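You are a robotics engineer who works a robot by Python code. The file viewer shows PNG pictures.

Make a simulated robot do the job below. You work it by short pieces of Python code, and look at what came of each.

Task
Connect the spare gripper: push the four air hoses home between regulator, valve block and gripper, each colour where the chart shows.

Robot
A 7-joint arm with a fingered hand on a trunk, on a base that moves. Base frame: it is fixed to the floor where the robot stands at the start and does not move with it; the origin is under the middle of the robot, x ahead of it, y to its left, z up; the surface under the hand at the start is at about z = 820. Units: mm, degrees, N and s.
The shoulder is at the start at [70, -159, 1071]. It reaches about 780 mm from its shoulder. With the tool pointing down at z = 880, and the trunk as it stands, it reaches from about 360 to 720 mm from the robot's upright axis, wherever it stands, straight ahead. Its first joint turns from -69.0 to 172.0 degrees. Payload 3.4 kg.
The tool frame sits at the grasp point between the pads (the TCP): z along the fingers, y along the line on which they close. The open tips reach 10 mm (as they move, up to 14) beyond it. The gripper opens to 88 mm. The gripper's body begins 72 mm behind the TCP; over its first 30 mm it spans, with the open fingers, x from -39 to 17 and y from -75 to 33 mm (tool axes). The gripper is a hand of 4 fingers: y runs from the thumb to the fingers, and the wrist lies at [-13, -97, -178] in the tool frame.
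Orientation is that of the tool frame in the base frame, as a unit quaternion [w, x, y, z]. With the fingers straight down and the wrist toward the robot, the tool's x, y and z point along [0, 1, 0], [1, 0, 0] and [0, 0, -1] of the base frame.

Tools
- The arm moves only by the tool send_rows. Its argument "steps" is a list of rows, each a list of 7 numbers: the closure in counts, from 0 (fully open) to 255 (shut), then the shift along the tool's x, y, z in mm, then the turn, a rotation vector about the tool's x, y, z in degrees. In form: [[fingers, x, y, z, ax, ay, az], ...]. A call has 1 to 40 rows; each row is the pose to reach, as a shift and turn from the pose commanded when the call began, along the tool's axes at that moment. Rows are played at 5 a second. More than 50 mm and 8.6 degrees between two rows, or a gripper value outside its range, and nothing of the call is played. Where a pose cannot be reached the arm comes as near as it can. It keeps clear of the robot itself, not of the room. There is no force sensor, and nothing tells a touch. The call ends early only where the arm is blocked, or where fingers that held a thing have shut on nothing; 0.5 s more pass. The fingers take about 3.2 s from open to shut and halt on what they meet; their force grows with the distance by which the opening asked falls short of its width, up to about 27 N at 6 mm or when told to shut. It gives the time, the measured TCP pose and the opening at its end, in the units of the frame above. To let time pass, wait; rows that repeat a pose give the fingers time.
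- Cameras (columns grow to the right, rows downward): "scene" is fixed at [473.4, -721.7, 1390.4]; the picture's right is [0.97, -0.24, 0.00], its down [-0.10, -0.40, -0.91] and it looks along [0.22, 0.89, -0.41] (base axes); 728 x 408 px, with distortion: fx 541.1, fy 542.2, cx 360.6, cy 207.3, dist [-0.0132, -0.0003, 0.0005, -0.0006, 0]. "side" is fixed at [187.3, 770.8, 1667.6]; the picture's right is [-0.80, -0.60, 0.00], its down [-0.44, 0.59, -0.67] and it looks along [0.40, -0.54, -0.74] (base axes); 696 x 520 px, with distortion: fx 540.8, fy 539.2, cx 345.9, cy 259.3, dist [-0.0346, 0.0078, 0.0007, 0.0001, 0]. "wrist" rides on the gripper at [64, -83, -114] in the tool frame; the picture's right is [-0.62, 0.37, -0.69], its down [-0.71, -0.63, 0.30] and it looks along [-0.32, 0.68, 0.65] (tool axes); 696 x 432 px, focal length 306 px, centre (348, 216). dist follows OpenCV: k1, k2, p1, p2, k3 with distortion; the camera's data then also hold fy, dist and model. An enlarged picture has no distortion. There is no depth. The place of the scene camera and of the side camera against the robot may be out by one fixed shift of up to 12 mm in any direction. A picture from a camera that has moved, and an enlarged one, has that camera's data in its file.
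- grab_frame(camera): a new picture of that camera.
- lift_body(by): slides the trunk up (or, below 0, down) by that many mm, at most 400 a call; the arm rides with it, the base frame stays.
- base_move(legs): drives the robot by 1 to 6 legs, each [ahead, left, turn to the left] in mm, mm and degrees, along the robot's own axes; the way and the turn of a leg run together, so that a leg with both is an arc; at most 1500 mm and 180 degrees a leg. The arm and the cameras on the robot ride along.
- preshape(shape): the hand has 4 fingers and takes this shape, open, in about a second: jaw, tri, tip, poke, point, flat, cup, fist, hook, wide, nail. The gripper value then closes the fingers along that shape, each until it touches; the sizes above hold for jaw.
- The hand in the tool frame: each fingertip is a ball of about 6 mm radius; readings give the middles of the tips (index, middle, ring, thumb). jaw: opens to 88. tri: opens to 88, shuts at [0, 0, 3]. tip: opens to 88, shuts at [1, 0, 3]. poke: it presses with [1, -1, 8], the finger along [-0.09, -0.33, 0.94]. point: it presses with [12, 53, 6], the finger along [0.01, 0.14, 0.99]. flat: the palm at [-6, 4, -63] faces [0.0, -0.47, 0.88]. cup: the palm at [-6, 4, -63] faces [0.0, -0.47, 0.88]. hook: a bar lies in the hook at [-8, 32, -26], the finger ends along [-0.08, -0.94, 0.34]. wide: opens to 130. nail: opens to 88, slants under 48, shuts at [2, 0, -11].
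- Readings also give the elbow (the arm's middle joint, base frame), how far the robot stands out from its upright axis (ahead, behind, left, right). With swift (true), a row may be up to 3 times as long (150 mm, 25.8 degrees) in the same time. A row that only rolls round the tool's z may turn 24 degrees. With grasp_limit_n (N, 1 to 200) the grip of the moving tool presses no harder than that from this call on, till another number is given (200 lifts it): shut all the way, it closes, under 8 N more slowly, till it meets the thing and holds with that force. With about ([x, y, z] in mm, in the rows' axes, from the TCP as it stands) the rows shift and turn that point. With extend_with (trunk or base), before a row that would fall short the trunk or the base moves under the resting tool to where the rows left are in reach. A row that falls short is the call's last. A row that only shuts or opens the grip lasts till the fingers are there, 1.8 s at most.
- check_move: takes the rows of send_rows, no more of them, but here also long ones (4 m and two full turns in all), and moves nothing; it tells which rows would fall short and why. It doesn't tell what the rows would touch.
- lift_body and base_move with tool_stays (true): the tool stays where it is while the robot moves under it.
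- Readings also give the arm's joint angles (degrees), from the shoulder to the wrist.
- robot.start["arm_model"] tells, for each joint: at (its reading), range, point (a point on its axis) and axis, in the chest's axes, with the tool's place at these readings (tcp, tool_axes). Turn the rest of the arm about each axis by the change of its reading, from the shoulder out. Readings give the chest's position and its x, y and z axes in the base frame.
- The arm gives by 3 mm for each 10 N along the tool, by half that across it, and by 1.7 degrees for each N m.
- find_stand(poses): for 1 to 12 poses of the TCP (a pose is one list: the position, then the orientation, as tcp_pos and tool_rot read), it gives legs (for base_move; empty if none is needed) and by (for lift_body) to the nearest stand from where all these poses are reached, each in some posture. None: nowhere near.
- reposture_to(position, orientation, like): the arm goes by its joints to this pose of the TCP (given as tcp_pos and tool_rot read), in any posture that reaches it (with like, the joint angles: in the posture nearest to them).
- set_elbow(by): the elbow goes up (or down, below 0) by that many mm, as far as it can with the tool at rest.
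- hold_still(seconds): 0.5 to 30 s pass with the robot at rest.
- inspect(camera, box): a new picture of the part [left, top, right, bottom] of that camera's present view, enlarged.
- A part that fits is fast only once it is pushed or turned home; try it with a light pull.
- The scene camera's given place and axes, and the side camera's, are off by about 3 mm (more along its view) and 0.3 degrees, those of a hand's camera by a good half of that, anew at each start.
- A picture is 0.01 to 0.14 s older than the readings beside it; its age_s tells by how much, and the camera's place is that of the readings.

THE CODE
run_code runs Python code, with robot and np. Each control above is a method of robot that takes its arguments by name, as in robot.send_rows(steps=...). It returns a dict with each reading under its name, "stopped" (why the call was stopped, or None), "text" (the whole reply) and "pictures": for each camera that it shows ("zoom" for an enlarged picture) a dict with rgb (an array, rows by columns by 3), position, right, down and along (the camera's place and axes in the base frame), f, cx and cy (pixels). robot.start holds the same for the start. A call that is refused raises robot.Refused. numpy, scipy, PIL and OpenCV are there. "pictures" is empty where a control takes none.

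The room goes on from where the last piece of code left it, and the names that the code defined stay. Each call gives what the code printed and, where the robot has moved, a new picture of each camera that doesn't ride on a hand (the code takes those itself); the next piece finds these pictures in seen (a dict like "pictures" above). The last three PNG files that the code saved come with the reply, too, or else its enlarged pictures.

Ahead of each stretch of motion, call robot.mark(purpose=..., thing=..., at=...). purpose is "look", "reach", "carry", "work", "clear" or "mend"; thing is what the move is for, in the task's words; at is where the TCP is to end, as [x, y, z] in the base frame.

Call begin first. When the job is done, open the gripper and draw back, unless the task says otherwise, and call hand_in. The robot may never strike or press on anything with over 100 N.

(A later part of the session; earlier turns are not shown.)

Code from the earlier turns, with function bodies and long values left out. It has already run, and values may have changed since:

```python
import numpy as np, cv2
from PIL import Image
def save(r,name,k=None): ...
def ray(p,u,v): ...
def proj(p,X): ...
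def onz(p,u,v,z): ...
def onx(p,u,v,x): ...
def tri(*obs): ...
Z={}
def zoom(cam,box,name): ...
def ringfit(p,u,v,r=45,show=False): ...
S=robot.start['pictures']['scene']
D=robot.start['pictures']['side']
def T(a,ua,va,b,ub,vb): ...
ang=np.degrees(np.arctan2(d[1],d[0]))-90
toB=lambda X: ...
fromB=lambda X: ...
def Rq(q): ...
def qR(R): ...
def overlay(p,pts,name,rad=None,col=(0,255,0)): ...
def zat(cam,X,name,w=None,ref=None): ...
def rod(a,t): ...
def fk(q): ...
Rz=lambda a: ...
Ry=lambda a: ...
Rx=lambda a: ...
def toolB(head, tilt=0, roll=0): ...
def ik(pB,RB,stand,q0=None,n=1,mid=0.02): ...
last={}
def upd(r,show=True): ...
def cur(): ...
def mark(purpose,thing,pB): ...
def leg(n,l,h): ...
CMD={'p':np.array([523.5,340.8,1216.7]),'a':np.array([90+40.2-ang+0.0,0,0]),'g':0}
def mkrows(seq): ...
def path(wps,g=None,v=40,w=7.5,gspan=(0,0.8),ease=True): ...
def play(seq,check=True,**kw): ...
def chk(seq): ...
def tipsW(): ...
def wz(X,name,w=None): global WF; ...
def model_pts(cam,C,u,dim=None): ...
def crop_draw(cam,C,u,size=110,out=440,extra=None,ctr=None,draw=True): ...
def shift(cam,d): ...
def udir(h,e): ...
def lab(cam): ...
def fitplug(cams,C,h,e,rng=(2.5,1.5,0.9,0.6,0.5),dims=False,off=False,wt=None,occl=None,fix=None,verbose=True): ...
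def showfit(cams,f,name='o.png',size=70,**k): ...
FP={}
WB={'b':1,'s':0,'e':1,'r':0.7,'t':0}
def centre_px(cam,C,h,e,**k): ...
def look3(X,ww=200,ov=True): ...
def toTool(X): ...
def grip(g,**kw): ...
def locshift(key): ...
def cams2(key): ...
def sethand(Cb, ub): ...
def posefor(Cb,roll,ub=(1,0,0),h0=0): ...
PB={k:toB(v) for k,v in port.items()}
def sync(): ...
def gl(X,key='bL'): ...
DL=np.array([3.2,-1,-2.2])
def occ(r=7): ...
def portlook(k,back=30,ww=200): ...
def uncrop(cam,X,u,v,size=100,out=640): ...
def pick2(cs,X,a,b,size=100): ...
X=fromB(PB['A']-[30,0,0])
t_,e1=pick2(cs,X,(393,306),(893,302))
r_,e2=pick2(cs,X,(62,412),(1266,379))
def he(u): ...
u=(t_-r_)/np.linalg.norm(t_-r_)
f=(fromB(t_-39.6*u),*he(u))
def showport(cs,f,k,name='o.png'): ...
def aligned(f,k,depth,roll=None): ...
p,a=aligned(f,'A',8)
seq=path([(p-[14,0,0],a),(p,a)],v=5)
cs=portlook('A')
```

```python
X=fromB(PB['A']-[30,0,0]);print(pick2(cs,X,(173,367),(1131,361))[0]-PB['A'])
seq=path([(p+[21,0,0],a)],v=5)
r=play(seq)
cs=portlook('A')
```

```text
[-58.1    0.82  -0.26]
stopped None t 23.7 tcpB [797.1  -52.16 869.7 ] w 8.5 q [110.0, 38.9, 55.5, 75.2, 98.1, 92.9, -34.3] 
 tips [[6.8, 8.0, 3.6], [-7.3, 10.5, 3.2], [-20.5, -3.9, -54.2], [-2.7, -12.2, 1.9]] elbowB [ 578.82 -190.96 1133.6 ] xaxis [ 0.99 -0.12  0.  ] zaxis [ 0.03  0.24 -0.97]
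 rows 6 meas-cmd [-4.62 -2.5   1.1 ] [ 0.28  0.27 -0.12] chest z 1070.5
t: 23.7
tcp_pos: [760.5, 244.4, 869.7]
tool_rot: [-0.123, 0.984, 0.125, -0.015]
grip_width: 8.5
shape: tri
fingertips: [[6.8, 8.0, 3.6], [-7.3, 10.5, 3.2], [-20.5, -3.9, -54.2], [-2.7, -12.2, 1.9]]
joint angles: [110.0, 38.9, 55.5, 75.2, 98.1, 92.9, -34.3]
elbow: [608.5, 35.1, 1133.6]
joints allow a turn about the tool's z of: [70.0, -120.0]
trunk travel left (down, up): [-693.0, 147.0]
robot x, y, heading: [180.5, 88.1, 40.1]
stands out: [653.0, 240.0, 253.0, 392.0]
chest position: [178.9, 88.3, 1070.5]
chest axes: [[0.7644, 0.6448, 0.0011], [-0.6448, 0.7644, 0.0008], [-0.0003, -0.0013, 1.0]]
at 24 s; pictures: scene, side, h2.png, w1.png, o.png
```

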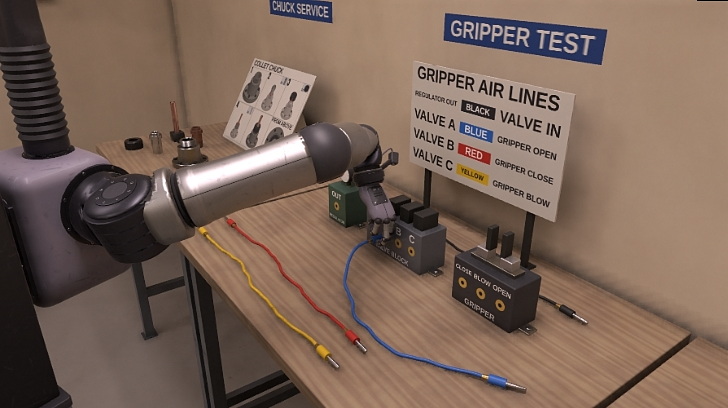

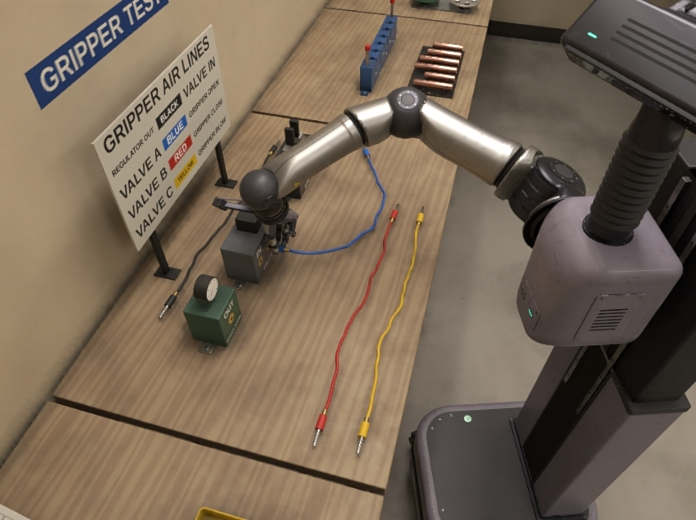

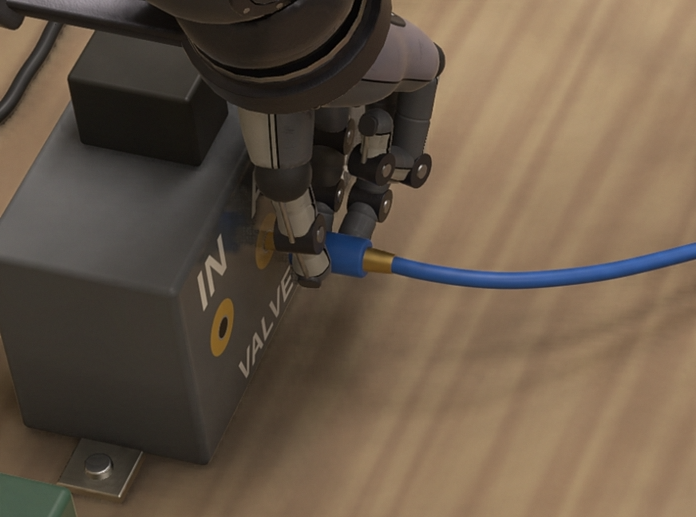

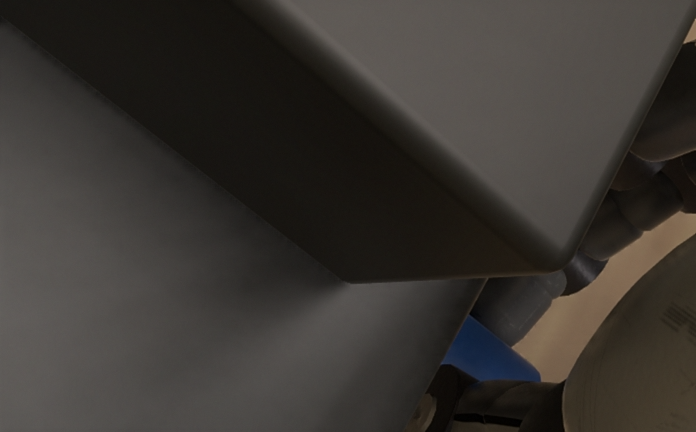

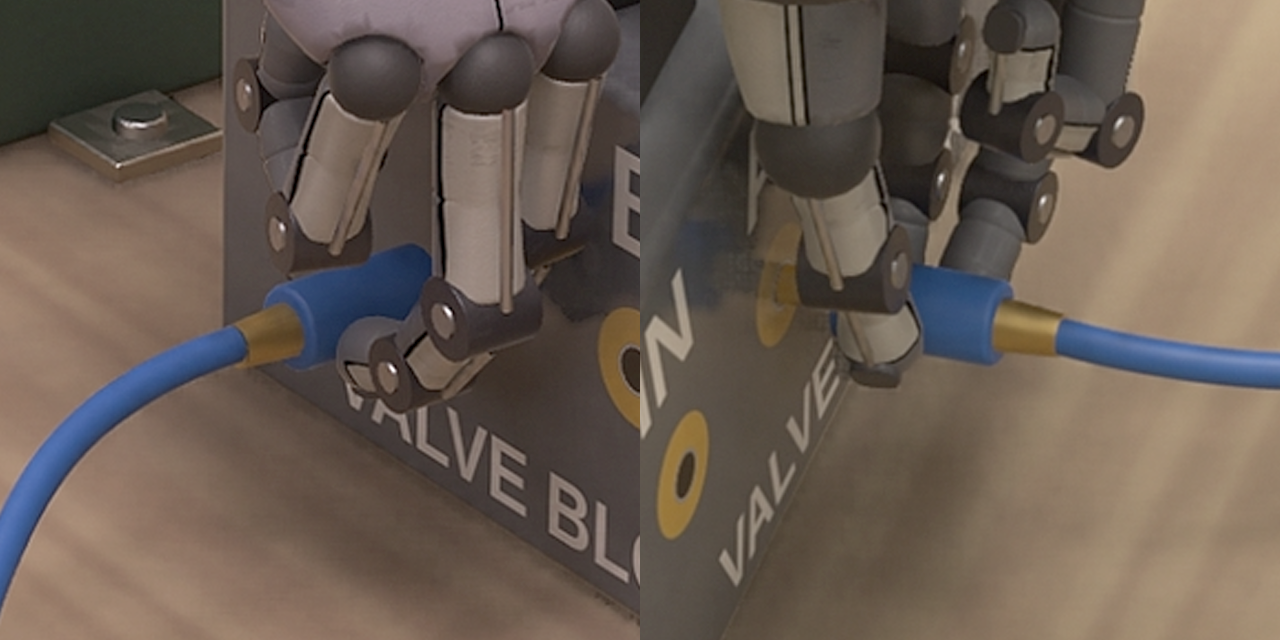

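```python
print(pick2(cs,X,(240,344),(1060,337)),PB['A'])
f1=fitplug(cs,fromB(PB['A']-[23.5,0,0]),0,0,wt=WB,occl=occ(8),rng=(1.2,.8,.5,.4),fix=[3,4]);print(toB(f1[0])-PB['A'])
showport(cs,f1,'A','o1.png')
pin=CMD['p'].copy()
r=play(path([(pin-[9,0,0],a)],v=4))
cs=portlook('A')
f2=fitplug(cs,f1[0],0,0,wt=WB,occl=occ(8),rng=(2,1.2,.8,.5,.4),fix=[3,4]);print(toB(f2[0])-PB['A'])
showport(cs,f1,'A','o2.png')
Image.open('o1.png').save('o3.png')
```

```text
(array([765.16, -46.33, 867.5 ]), [0.35, 0.35]) [811.28 -45.97 866.9 ]
fit C [787.73 -46.27 867.5 ] h,e [0. 0.] dims  off  med 0.0
[-23.55  -0.29   0.6 ]
tip-port [19.25 -0.29  0.6 ] ctr-port [-23.55  -0.29   0.6 ] h,e 0.0 0.0
stopped None t 24.9 tcpB [793.73 -50.08 868.5 ] w 7.7 q [110.8, 39.9, 55.4, 77.7, 97.7, 92.7, -32.6] 
 tips [[6.7, 8.7, 4.3], [-7.3, 10.5, 3.2], [-20.5, -3.9, -54.2], [0.5, -11.7, 2.2]] elbowB [ 575.82 -190.96 1134.5 ] xaxis [ 0.99 -0.12  0.01] zaxis [ 0.04  0.24 -0.97]
 rows 4 meas-cmd [ 1.01 -0.42 -0.1 ] [ 0.27 -0.2  -0.18] chest z 1070.6
fit C [787.87 -45.33 866.95] h,e [0. 0.] dims  off  med 0.0
[-23.42   0.65   0.05]
tip-port [19.25 -0.29  0.6 ] ctr-port [-23.55  -0.29   0.6 ] h,e 0.0 0.0
at 25 s; pictures: scene, side, o.png, o2.png, o3.png
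```

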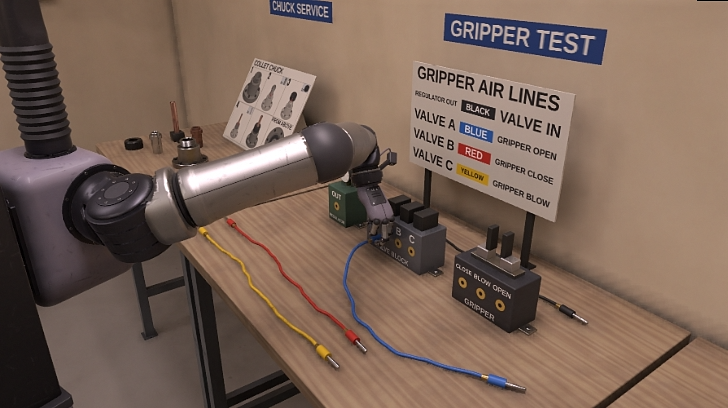

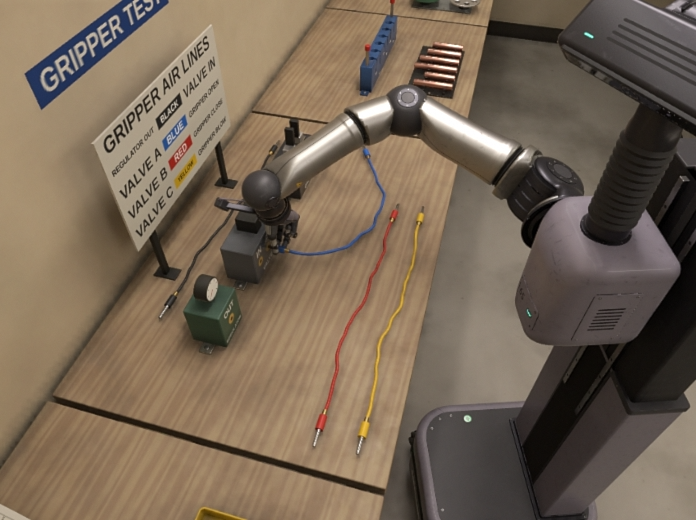

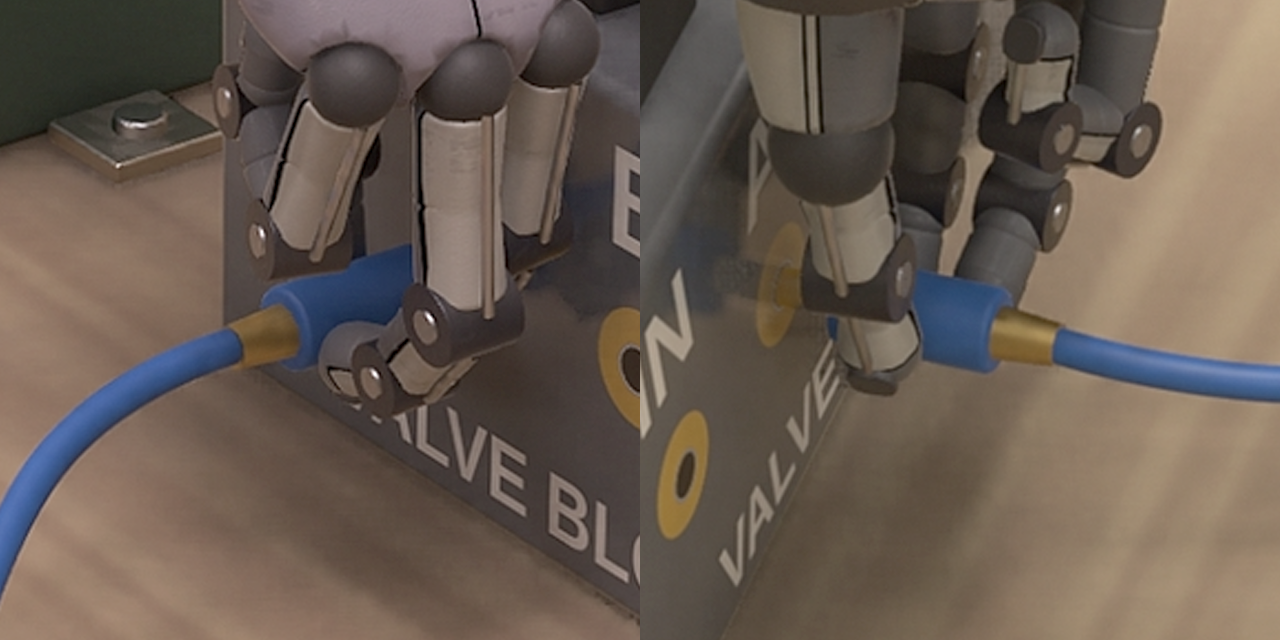

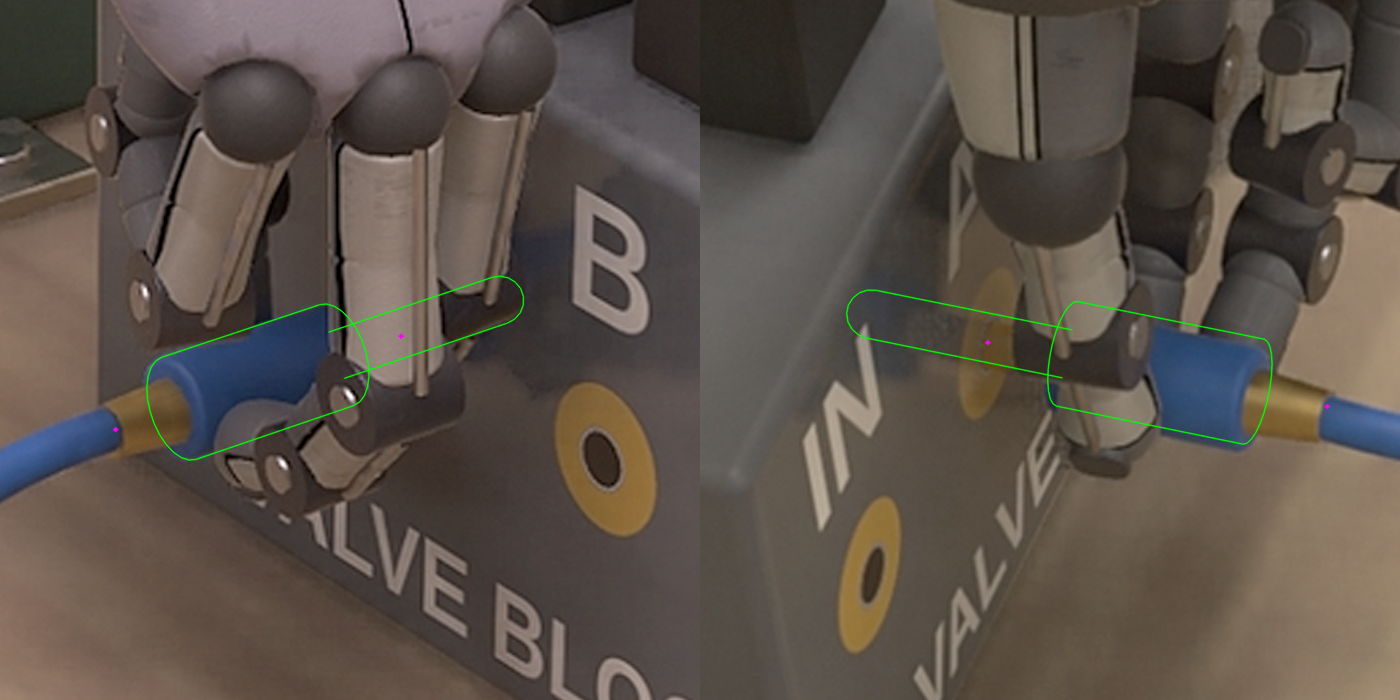

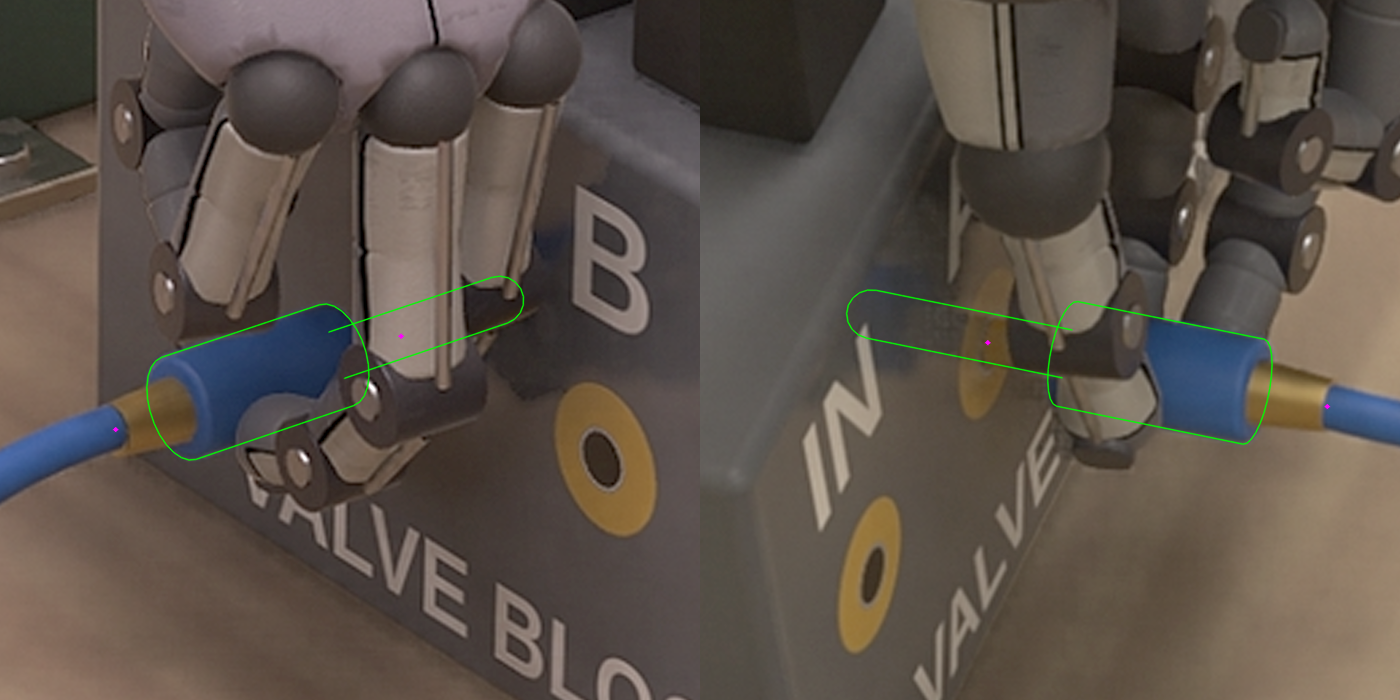

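```python
r=play(path([(pin-[13,0,0],a)],v=4))
cs=portlook('A')
f2=fitplug(cs,f1[0]-fromB([1,0,0]),0,0,wt=WB,occl=occ(8),rng=(3,2,1.2,.8,.5,.4),fix=[3,4]);print(toB(f2[0])-PB['A'])
showport(cs,f1,'A','o2.png')
```

```text
stopped None t 25.9 tcpB [789.63 -51.47 869.  ] w 8.0 q [111.2, 40.4, 55.3, 79.1, 97.5, 92.6, -31.8] 
 tips [[6.8, 8.4, 4.2], [-7.3, 10.5, 3.2], [-20.5, -3.9, -54.2], [2.7, -13.0, 2.8]] elbowB [ 572.98 -197.04 1137.5 ] xaxis [ 0.99 -0.12  0.01] zaxis [ 0.04  0.24 -0.97]
 rows 3 meas-cmd [ 0.92 -1.81  0.4 ] [ 0.27 -0.2  -0.18] chest z 1070.6
fit C [787.72 -45.24 866.61] h,e [0. 0.] dims  off  med 0.0
[-23.56   0.73  -0.28]
tip-port [19.25 -0.29  0.6 ] ctr-port [-23.55  -0.29   0.6 ] h,e 0.0 0.0
at 26 s; pictures: scene, side, w1.png, o.png, o2.png
```

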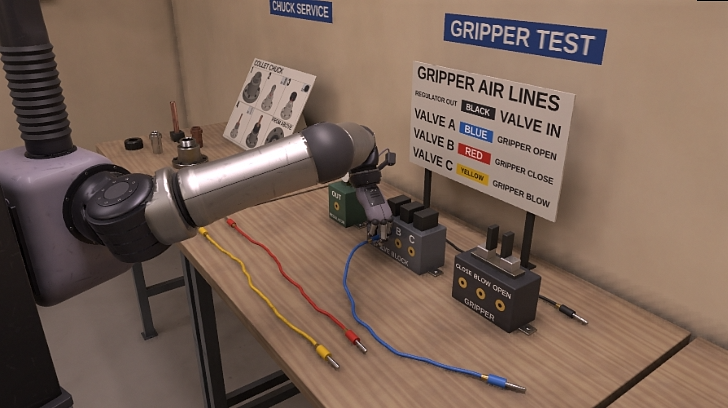

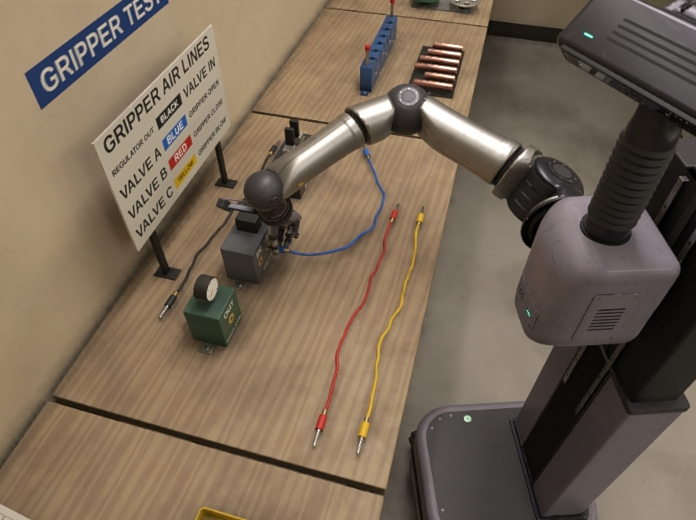

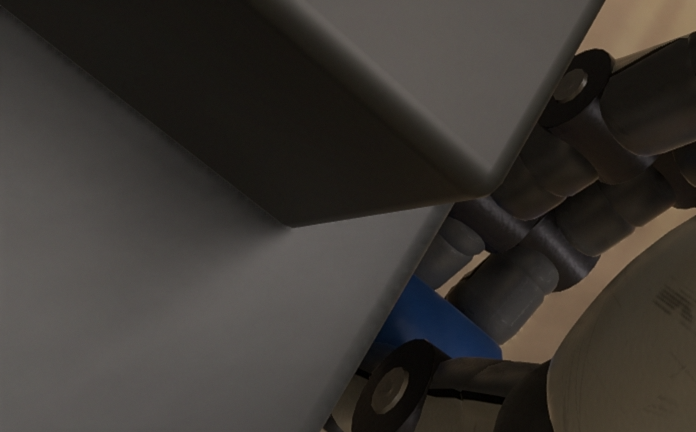

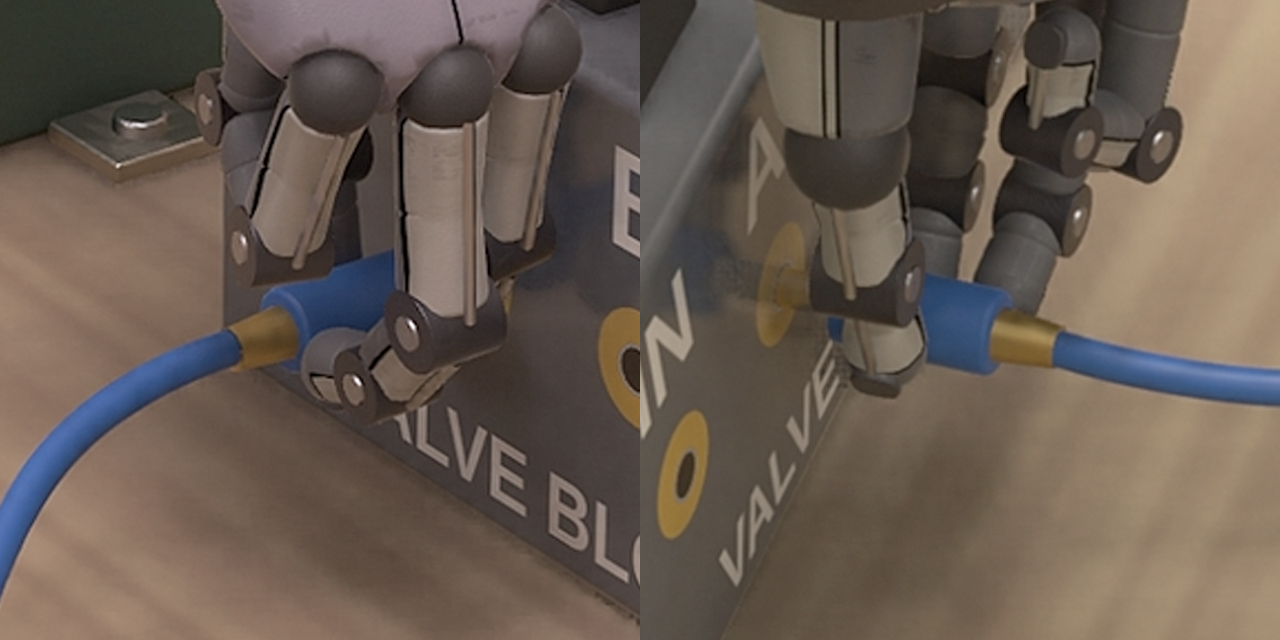

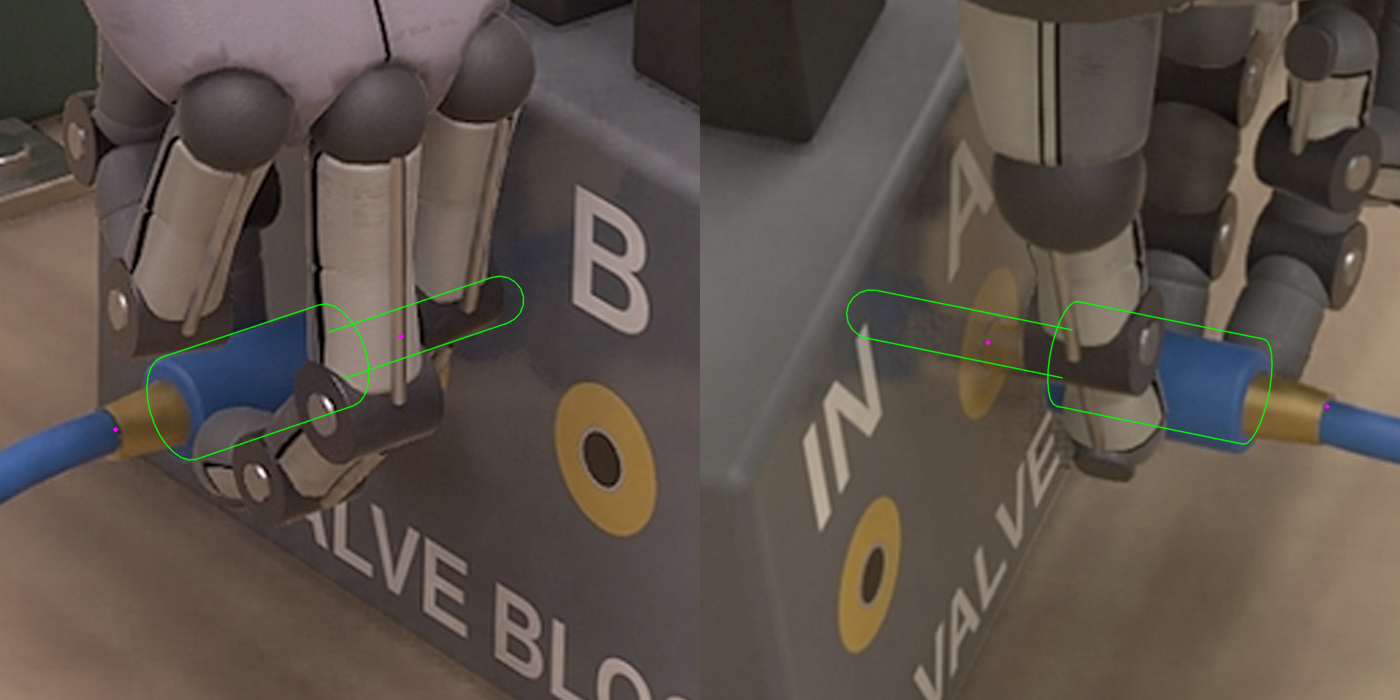

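```python
seq=[(CMD['p']+[1,0,0],a,255),(CMD['p']+[2,0,0],a,255)]+[(pin-[d,0,0],a,255) for d in (9.5,8,6,4,2,0)]
r=play(seq,grasp_limit_n=20)
cs=portlook('A')
f2=fitplug(cs,f1[0],0,0,wt=WB,occl=occ(8),rng=(3,2,1.2,.8,.5,.4),fix=[3,4]);print(toB(f2[0])-PB['A'])
showport(cs,f1,'A','o2.png')
```

```text
stopped None t 27.8 tcpB [796.35 -51.33 869.4 ] w 6.6 q [110.2, 39.0, 55.4, 75.5, 98.1, 92.8, -34.0] 
 tips [[6.8, 8.4, 4.2], [-9.2, 10.0, 2.6], [-20.5, -3.9, -54.2], [-2.2, -12.2, 1.4]] elbowB [ 576.44 -189.38 1136.4 ] xaxis [ 0.99 -0.12  0.  ] zaxis [ 0.03  0.24 -0.97]
 rows 8 meas-cmd [-5.36 -1.67  0.8 ] [ 0.25  0.16 -0.13] chest z 1070.5
t: 27.8
tcp_pos: [759.5, 244.9, 869.4]
tool_rot: [-0.123, 0.984, 0.125, -0.014]
grip_width: 6.6
shape: tri
fingertips: [[6.8, 8.4, 4.2], [-9.2, 10.0, 2.6], [-20.5, -3.9, -54.2], [-2.2, -12.2, 1.4]]
joint angles: [110.2, 39.0, 55.4, 75.5, 98.1, 92.8, -34.0]
elbow: [605.7, 35.7, 1136.4]
joints allow a turn about the tool's z of: [240.0, -120.0]
trunk travel left (down, up): [-693.0, 147.0]
robot x, y, heading: [180.6, 88.1, 40.1]
stands out: [652.0, 240.0, 253.0, 393.0]
chest position: [177.8, 88.3, 1070.5]
chest axes: [[0.7644, 0.6448, 0.0015], [-0.6448, 0.7644, 0.0008], [-0.0006, -0.0016, 1.0]]
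fit C [787.73 -46.28 867.37] h,e [0. 0.] dims  off  med 0.0
[-23.55  -0.3    0.47]
tip-port [19.25 -0.29  0.6 ] ctr-port [-23.55  -0.29   0.6 ] h,e 0.0 0.0
at 28 s; pictures: scene, side, w1.png, o.png, o2.png
```

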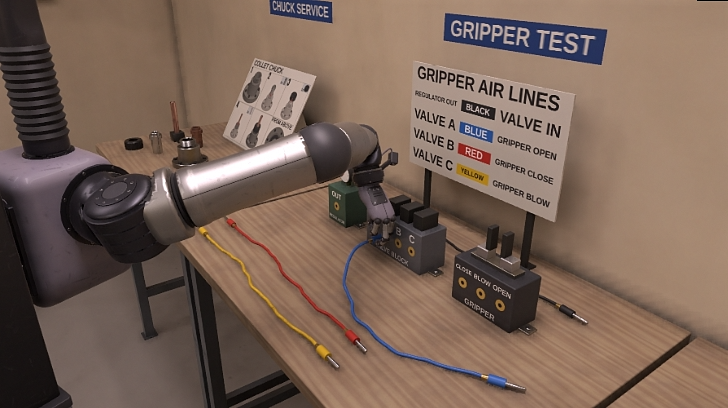

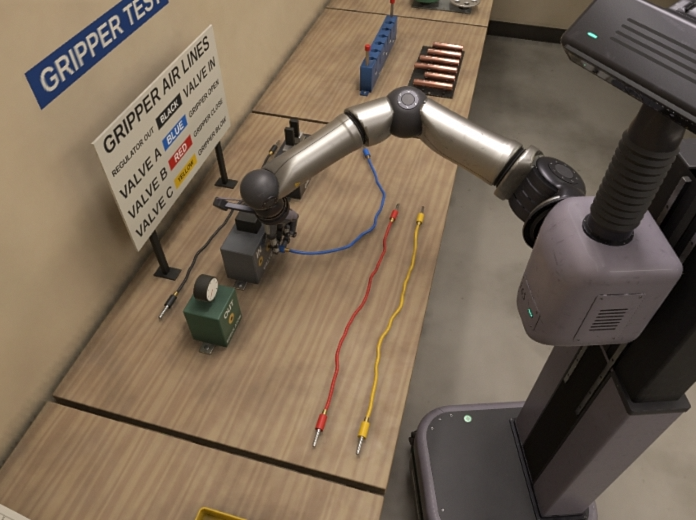

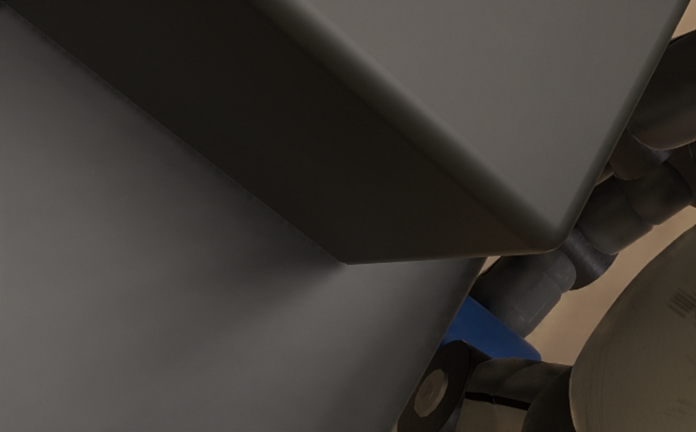

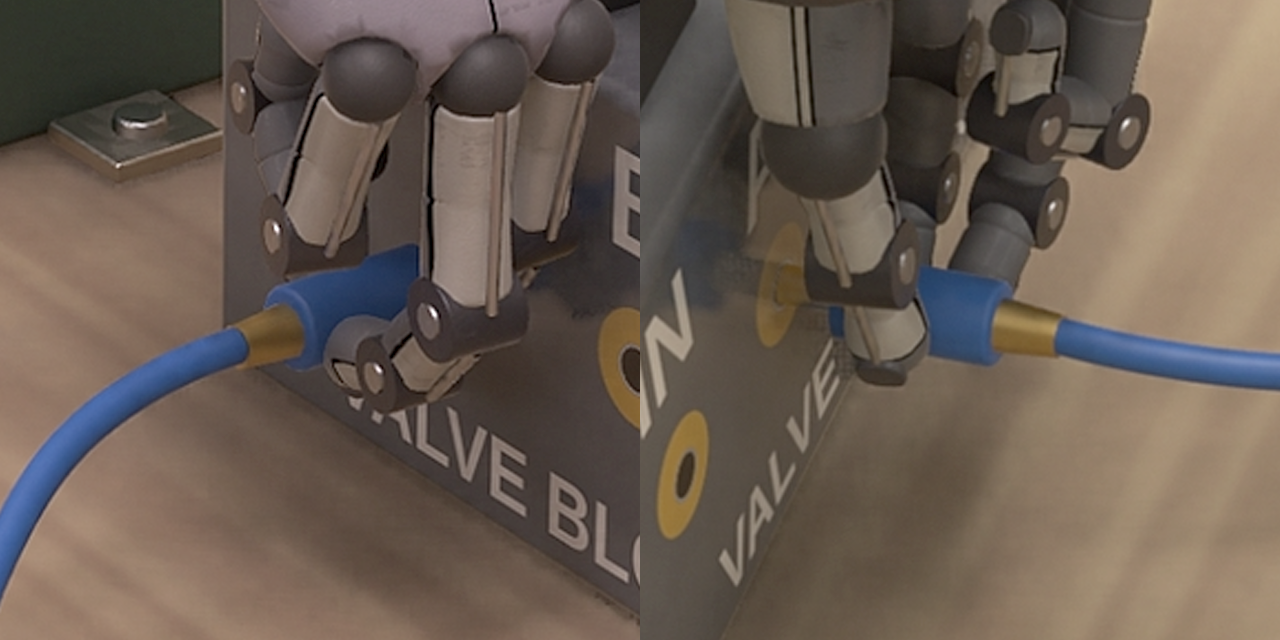

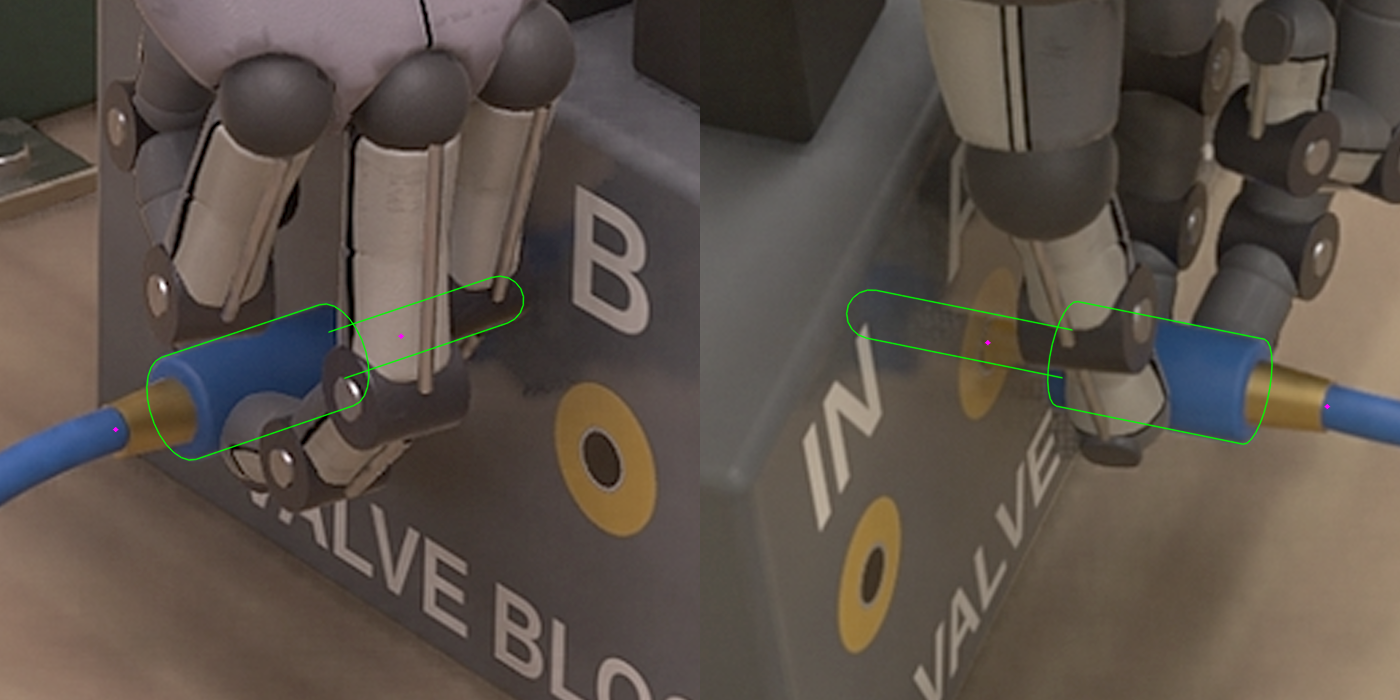

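```python
mark('clear','blue hose',pin+[-40,-30,75])
pn=pin-[9,0,0]
seq=[(pin-[5,0,0],a,255),(pn,a,178),(pn,a,178),(pn+[0,0,1],a,178)]
sv=dict(CMD);CMD.update(p=pn+[0,0,1],g=178)
seq+=path([(pn+[-3,-5,25],a),(pn+[-40,-50,75],[-22,4,8])],v=30);CMD.update(sv)
r=play(seq,grasp_limit_n=8)
def lying(uvc,uvt,key,cam='scene',both=True):
    c0={'scene':S,'side':D}[cam]; z=FP[key][2]
    X=onz(c0,*uvc,z);Tt=onz(c0,*uvt,z);d=toB(Tt-X);h=np.degrees(np.arctan2(d[1],d[0]))
    zat('scene',X,'h1');zat('side',X,'h2');cs=cams2(key);c=cs[0 if cam=='scene' else 1]
    f=fitplug([c],X,h,0,wt=WB,fix=[2,4],rng=(4,2.5,1.5,.8,.5))
    if both: f=fitplug(cs,*f,wt=WB,fix=[4],rng=(1.5,.8,.5))
    showfit(cs,f,out=600,size=90); return f
f=lying((498,381),(526,391),'bR',both=False)
```

```text
stopped None t 30.3 tcpB [ 752.38 -100.3   943.7 ] w 26.2 q [127.1, 44.8, 46.8, 88.2, 103.9, 103.4, -17.3] 
 tips [[6.5, 18.8, 3.4], [-8.0, 18.5, 4.0], [-21.5, -5.7, -47.7], [-0.5, -19.6, 2.0]] elbowB [ 546.36 -224.69 1185.8 ] xaxis [ 0.92 -0.38  0.07] zaxis [ 0.12  0.1  -0.99]
 rows 10 meas-cmd [-0.33 -0.64  0.1 ] [ 0.11 -0.16  0.03] chest z 1071.4
fit C [ 703.22 -454.38  828.55] h,e [-62.44   0.  ] dims  off  med 0.018
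at 30 s; pictures: scene, side, h1.png, h2.png, o.png
```

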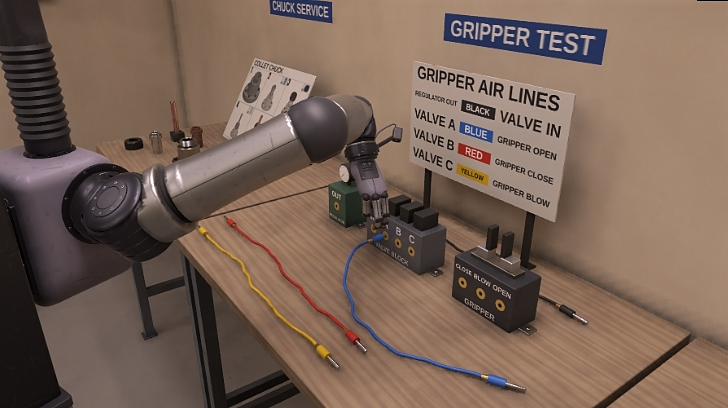

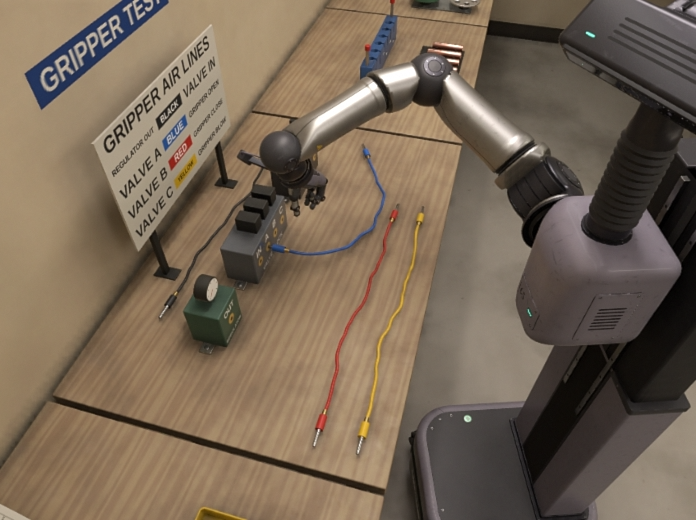

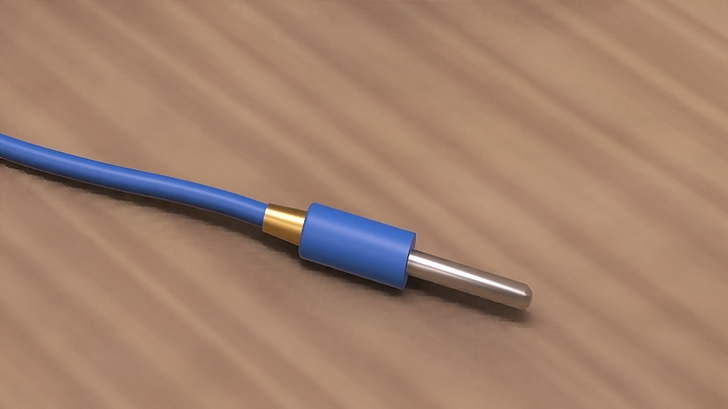

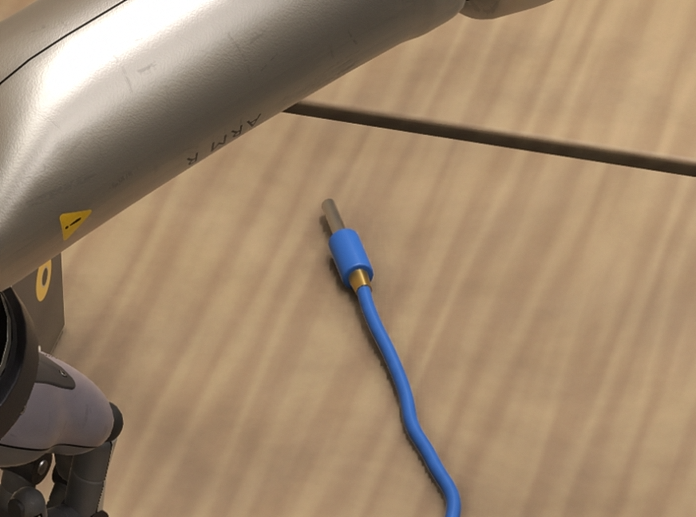

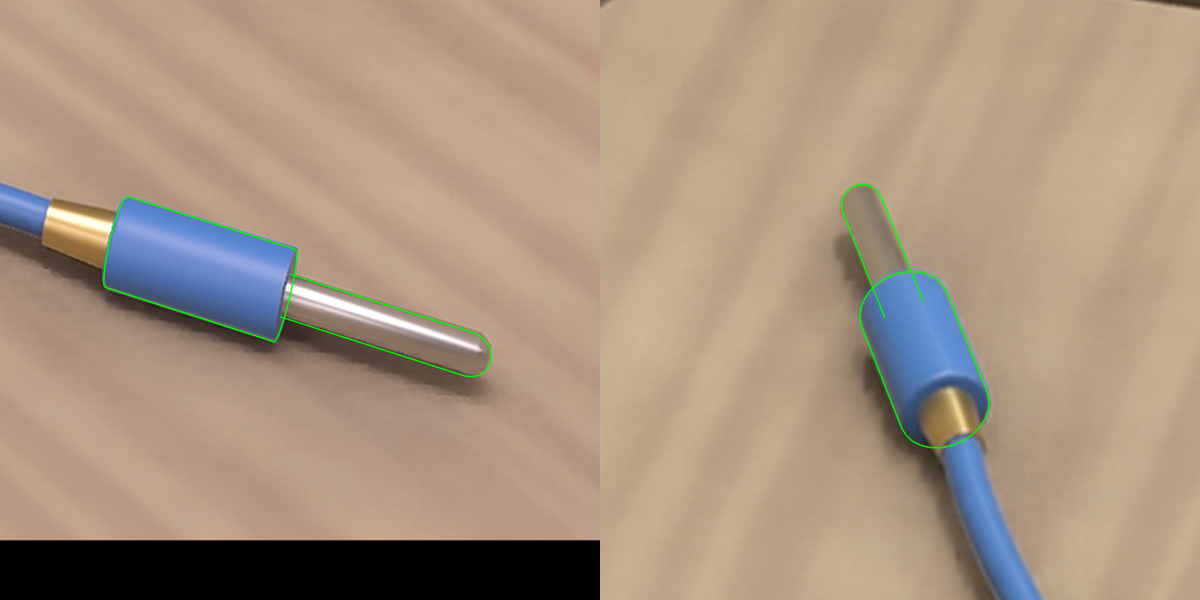

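```python
def graspof(f,z=829.2,tilt=5,roll=0,fwd=1.5):
    C=toB(f[0])+DL;u=toB(udir(f[1],0)); p=C-u*fwd;p[2]=z; return p,np.array([f[1],tilt,roll])
pg,ag=graspof(f);print(pg,ag)
seq=path([([715,-330,935],[-50,5,0]),(pg+[0,4,45],ag),(pg+[0,0,14],ag)],v=45)
t=chk(seq)
def stand():
    x,y,t=last['robot x, y, heading'];b=toB([x,y,0]);return (b[0],b[1],t-ang,last['chest position'][2])
print(stand())
for st in [stand(),(200,-60,18,1071),(200,-60,12,1071),(210,-40,12,1071)]:
    print(st)
    for nm,p_,a_ in [('bR',pg,ag),('rR',(597,-245,830),(-90,5,0)),('yR',(532,-250,830),(-90,5,0)),('rL',(603,220,830),(90,5,0)),('yL',(532,180,830),(90,5,0)),('B',(795,-90,868),(-5,2,12))]:
        print('  ',nm,ik(p_,toolB(*a_),st,last['joint angles'])[0])
```

```text
[ 705.72 -454.05  829.2 ] [-62.44   5.     0.  ]
11 every row is in reach
fingertips at the last pose, as now bent (base frame): [[816.0, -183.0, 839.0], [805.0, -173.0, 837.0], [808.0, -143.0, 887.0], [836.0, -148.0, 840.0]]
(np.float64(200.33857880208282), np.float64(15.569966074518579), np.float64(18.54002441888968), 1071.4)
(np.float64(200.33857880208282), np.float64(15.569966074518579), np.float64(18.54002441888968), 1071.4)
   bR (np.float64(0.0), 26, array([121.,  60.,   6.,  52., 115.,  89., -34.]), array([ 524., -296., 1122.]))
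   rR (np.float64(0.0), 19, array([151.,  54.,  -8., 104., 132.,  82.,  24.]), array([ 487., -298., 1198.]))
   yR (np.float64(0.0), 13, array([157.,  39., -26., 120., 142.,  65.,  15.]), array([ 476., -254., 1255.]))
   rL (np.float64(0.0), 31, array([112.,   9.,  58., 113.,  64.,  72., -49.]), array([ 574.,  -46., 1164.]))
   yL (np.float64(0.0), 15, array([117.,   7.,  57., 129.,  65.,  76., -33.]), array([ 563.,  -41., 1187.]))
   B (np.float64(0.0), 34, array([123.,  36.,  33.,  81., 107.,  81., -37.]), array([ 565., -191., 1179.]))
(200, -60, 18, 1071)
   bR (np.float64(0.0), 25, array([128.,  56.,   7.,  68., 115.,  90., -20.]), array([ 522., -365., 1146.]))
   rR (np.float64(0.0), 25, array([134.,  64.,  23., 107., 125.,  90.,  43.]), array([ 500., -388., 1145.]))
   yR (np.float64(0.0), 14, array([129.,  85.,  36., 123., 112., 101.,  56.]), array([ 445., -439., 1079.]))
   rL (np.float64(0.0), 22, array([102.,  -1.,  67.,  94.,  64.,  79., -58.]), array([ 567.,  -73., 1117.]))
   yL (np.float64(0.0), 21, array([108.,  -2.,  65., 112.,  67.,  82., -42.]), array([ 559.,  -73., 1148.]))
   B (np.float64(0.0), 32, array([118.,  24.,  38.,  73., 113.,  83., -34.]), array([ 576., -209., 1174.]))
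(200, -60, 12, 1071)
   bR (np.float64(0.0), 24, array([119.,  49.,  16.,  64., 116.,  91., -20.]), array([ 518., -366., 1139.]))
   rR (np.float64(0.0), 26, array([125.,  55.,  32., 104., 128.,  89.,  42.]), array([ 500., -383., 1151.]))
   yR (np.float64(0.0), 24, array([134.,  65.,  26., 120., 121.,  88.,  50.]), array([ 461., -421., 1142.]))
   rL (np.float64(0.0), 16, array([ 96.,  -7.,  73.,  89.,  59.,  82., -64.]), array([ 556.,  -85., 1091.]))
   yL (np.float64(0.0), 17, array([103.,  -6.,  69., 108.,  64.,  84., -47.]), array([ 553.,  -89., 1126.]))
   B (np.float64(0.0), 30, array([114.,  16.,  42.,  67., 113.,  85., -36.]), array([ 567., -205., 1162.]))
(210, -40, 12, 1071)
   bR (np.float64(0.0), 24, array([121.,  52.,  15.,  64., 114.,  91., -22.]), array([ 519., -357., 1140.]))
   rR (np.float64(0.0), 26, array([129.,  57.,  27., 106., 126.,  89.,  40.]), array([ 496., -376., 1154.]))
   yR (np.float64(0.0), 22, array([140.,  70.,  20., 122., 118.,  91.,  50.]), array([ 450., -417., 1133.]))
   rL (np.float64(0.0), 19, array([ 99.,  -4.,  70.,  96.,  61.,  81., -59.]), array([ 570.,  -76., 1107.]))
   yL (np.float64(0.0), 18, array([106.,  -5.,  68., 114.,  64.,  84., -43.]), array([ 563.,  -76., 1139.]))
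   B (np.float64(0.0), 32, array([117.,  20.,  40.,  73., 112.,  83., -35.]), array([ 572., -205., 1172.]))
at 30 s; pictures: scene, side
```

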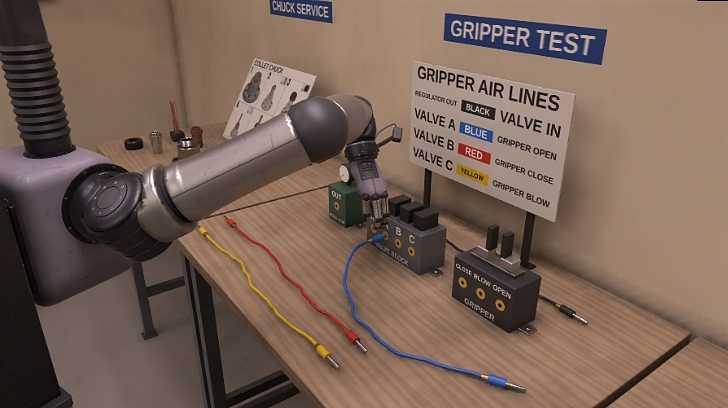

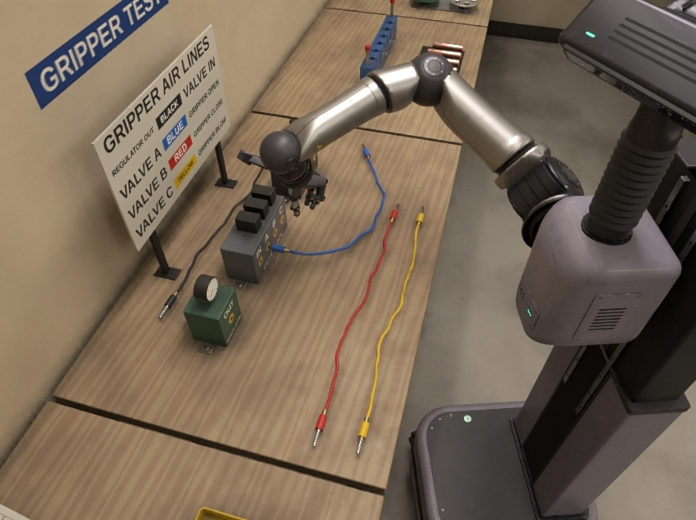

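```python
mark('reach','blue hose',pg)
seq=path([([715,-330,935],[-50,5,0]),(pg+[0,4,50],ag),(pg+[0,0,16],ag)],v=45)
r=play(seq)
def wristplug(f):
    C=f[0]+fromB(DL); w=wz(C+udir(f[1],0)*10,'w1',200)
    g=fitplug([w],np.r_[C[:2],827.5],f[1],0,wt=WB,occl=[(t,8) for t in tipsW()[[0,1,3]]],fix=[4],rng=(4,2.5,1.5,.8,.5))
    X=onz(w,*proj(w,g[0])[0],827.5); showfit([w],g,'o.png',out=600)
    Xc=toB(X)-(cur()[0]-CMD['p']); print('wrist says (cmd frame)',Xc,'minus fixed',Xc-toB(f[0]),'h',g[1]); return Xc
Xc=wristplug(f)
zat('scene',f[0],'h1');zat('side',f[0],'h2');cs=cams2('bR')
Image.fromarray(np.hstack([crop_draw(c,f[0],udir(f[1],0),90,640,extra=tipsW()[[0,1,3]]-fromB(DL),ctr=f[0]) for c in cs])).save('o2.png')
```

```text
stopped None t 32.9 tcpB [ 704.84 -455.48  843.8 ] w 26.2 q [124.3, 62.5, 10.5, 52.2, 109.0, 92.7, -33.7] 
 tips [[6.5, 18.8, 3.4], [-8.0, 18.5, 4.0], [-21.5, -5.7, -47.7], [-0.5, -19.6, 2.0]] elbowB [ 515.02 -305.1  1123.3 ] xaxis [ 0.46 -0.88  0.08] zaxis [ 0.04 -0.07 -1.  ]
 rows 11 meas-cmd [-0.88 -1.43 -1.4 ] [ 0.17 -0.02 -0.01] chest z 1071.0
fit C [ 711.53 -455.49  830.2 ] h,e [-62.09   0.  ] dims  off  med 0.0
wrist says (cmd frame) [ 710.49 -453.88  828.9 ] minus fixed [7.28 0.5  0.35] h -62.089408276457775
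at 33 s; pictures: scene, side, h1.png, h2.png, o2.png
```

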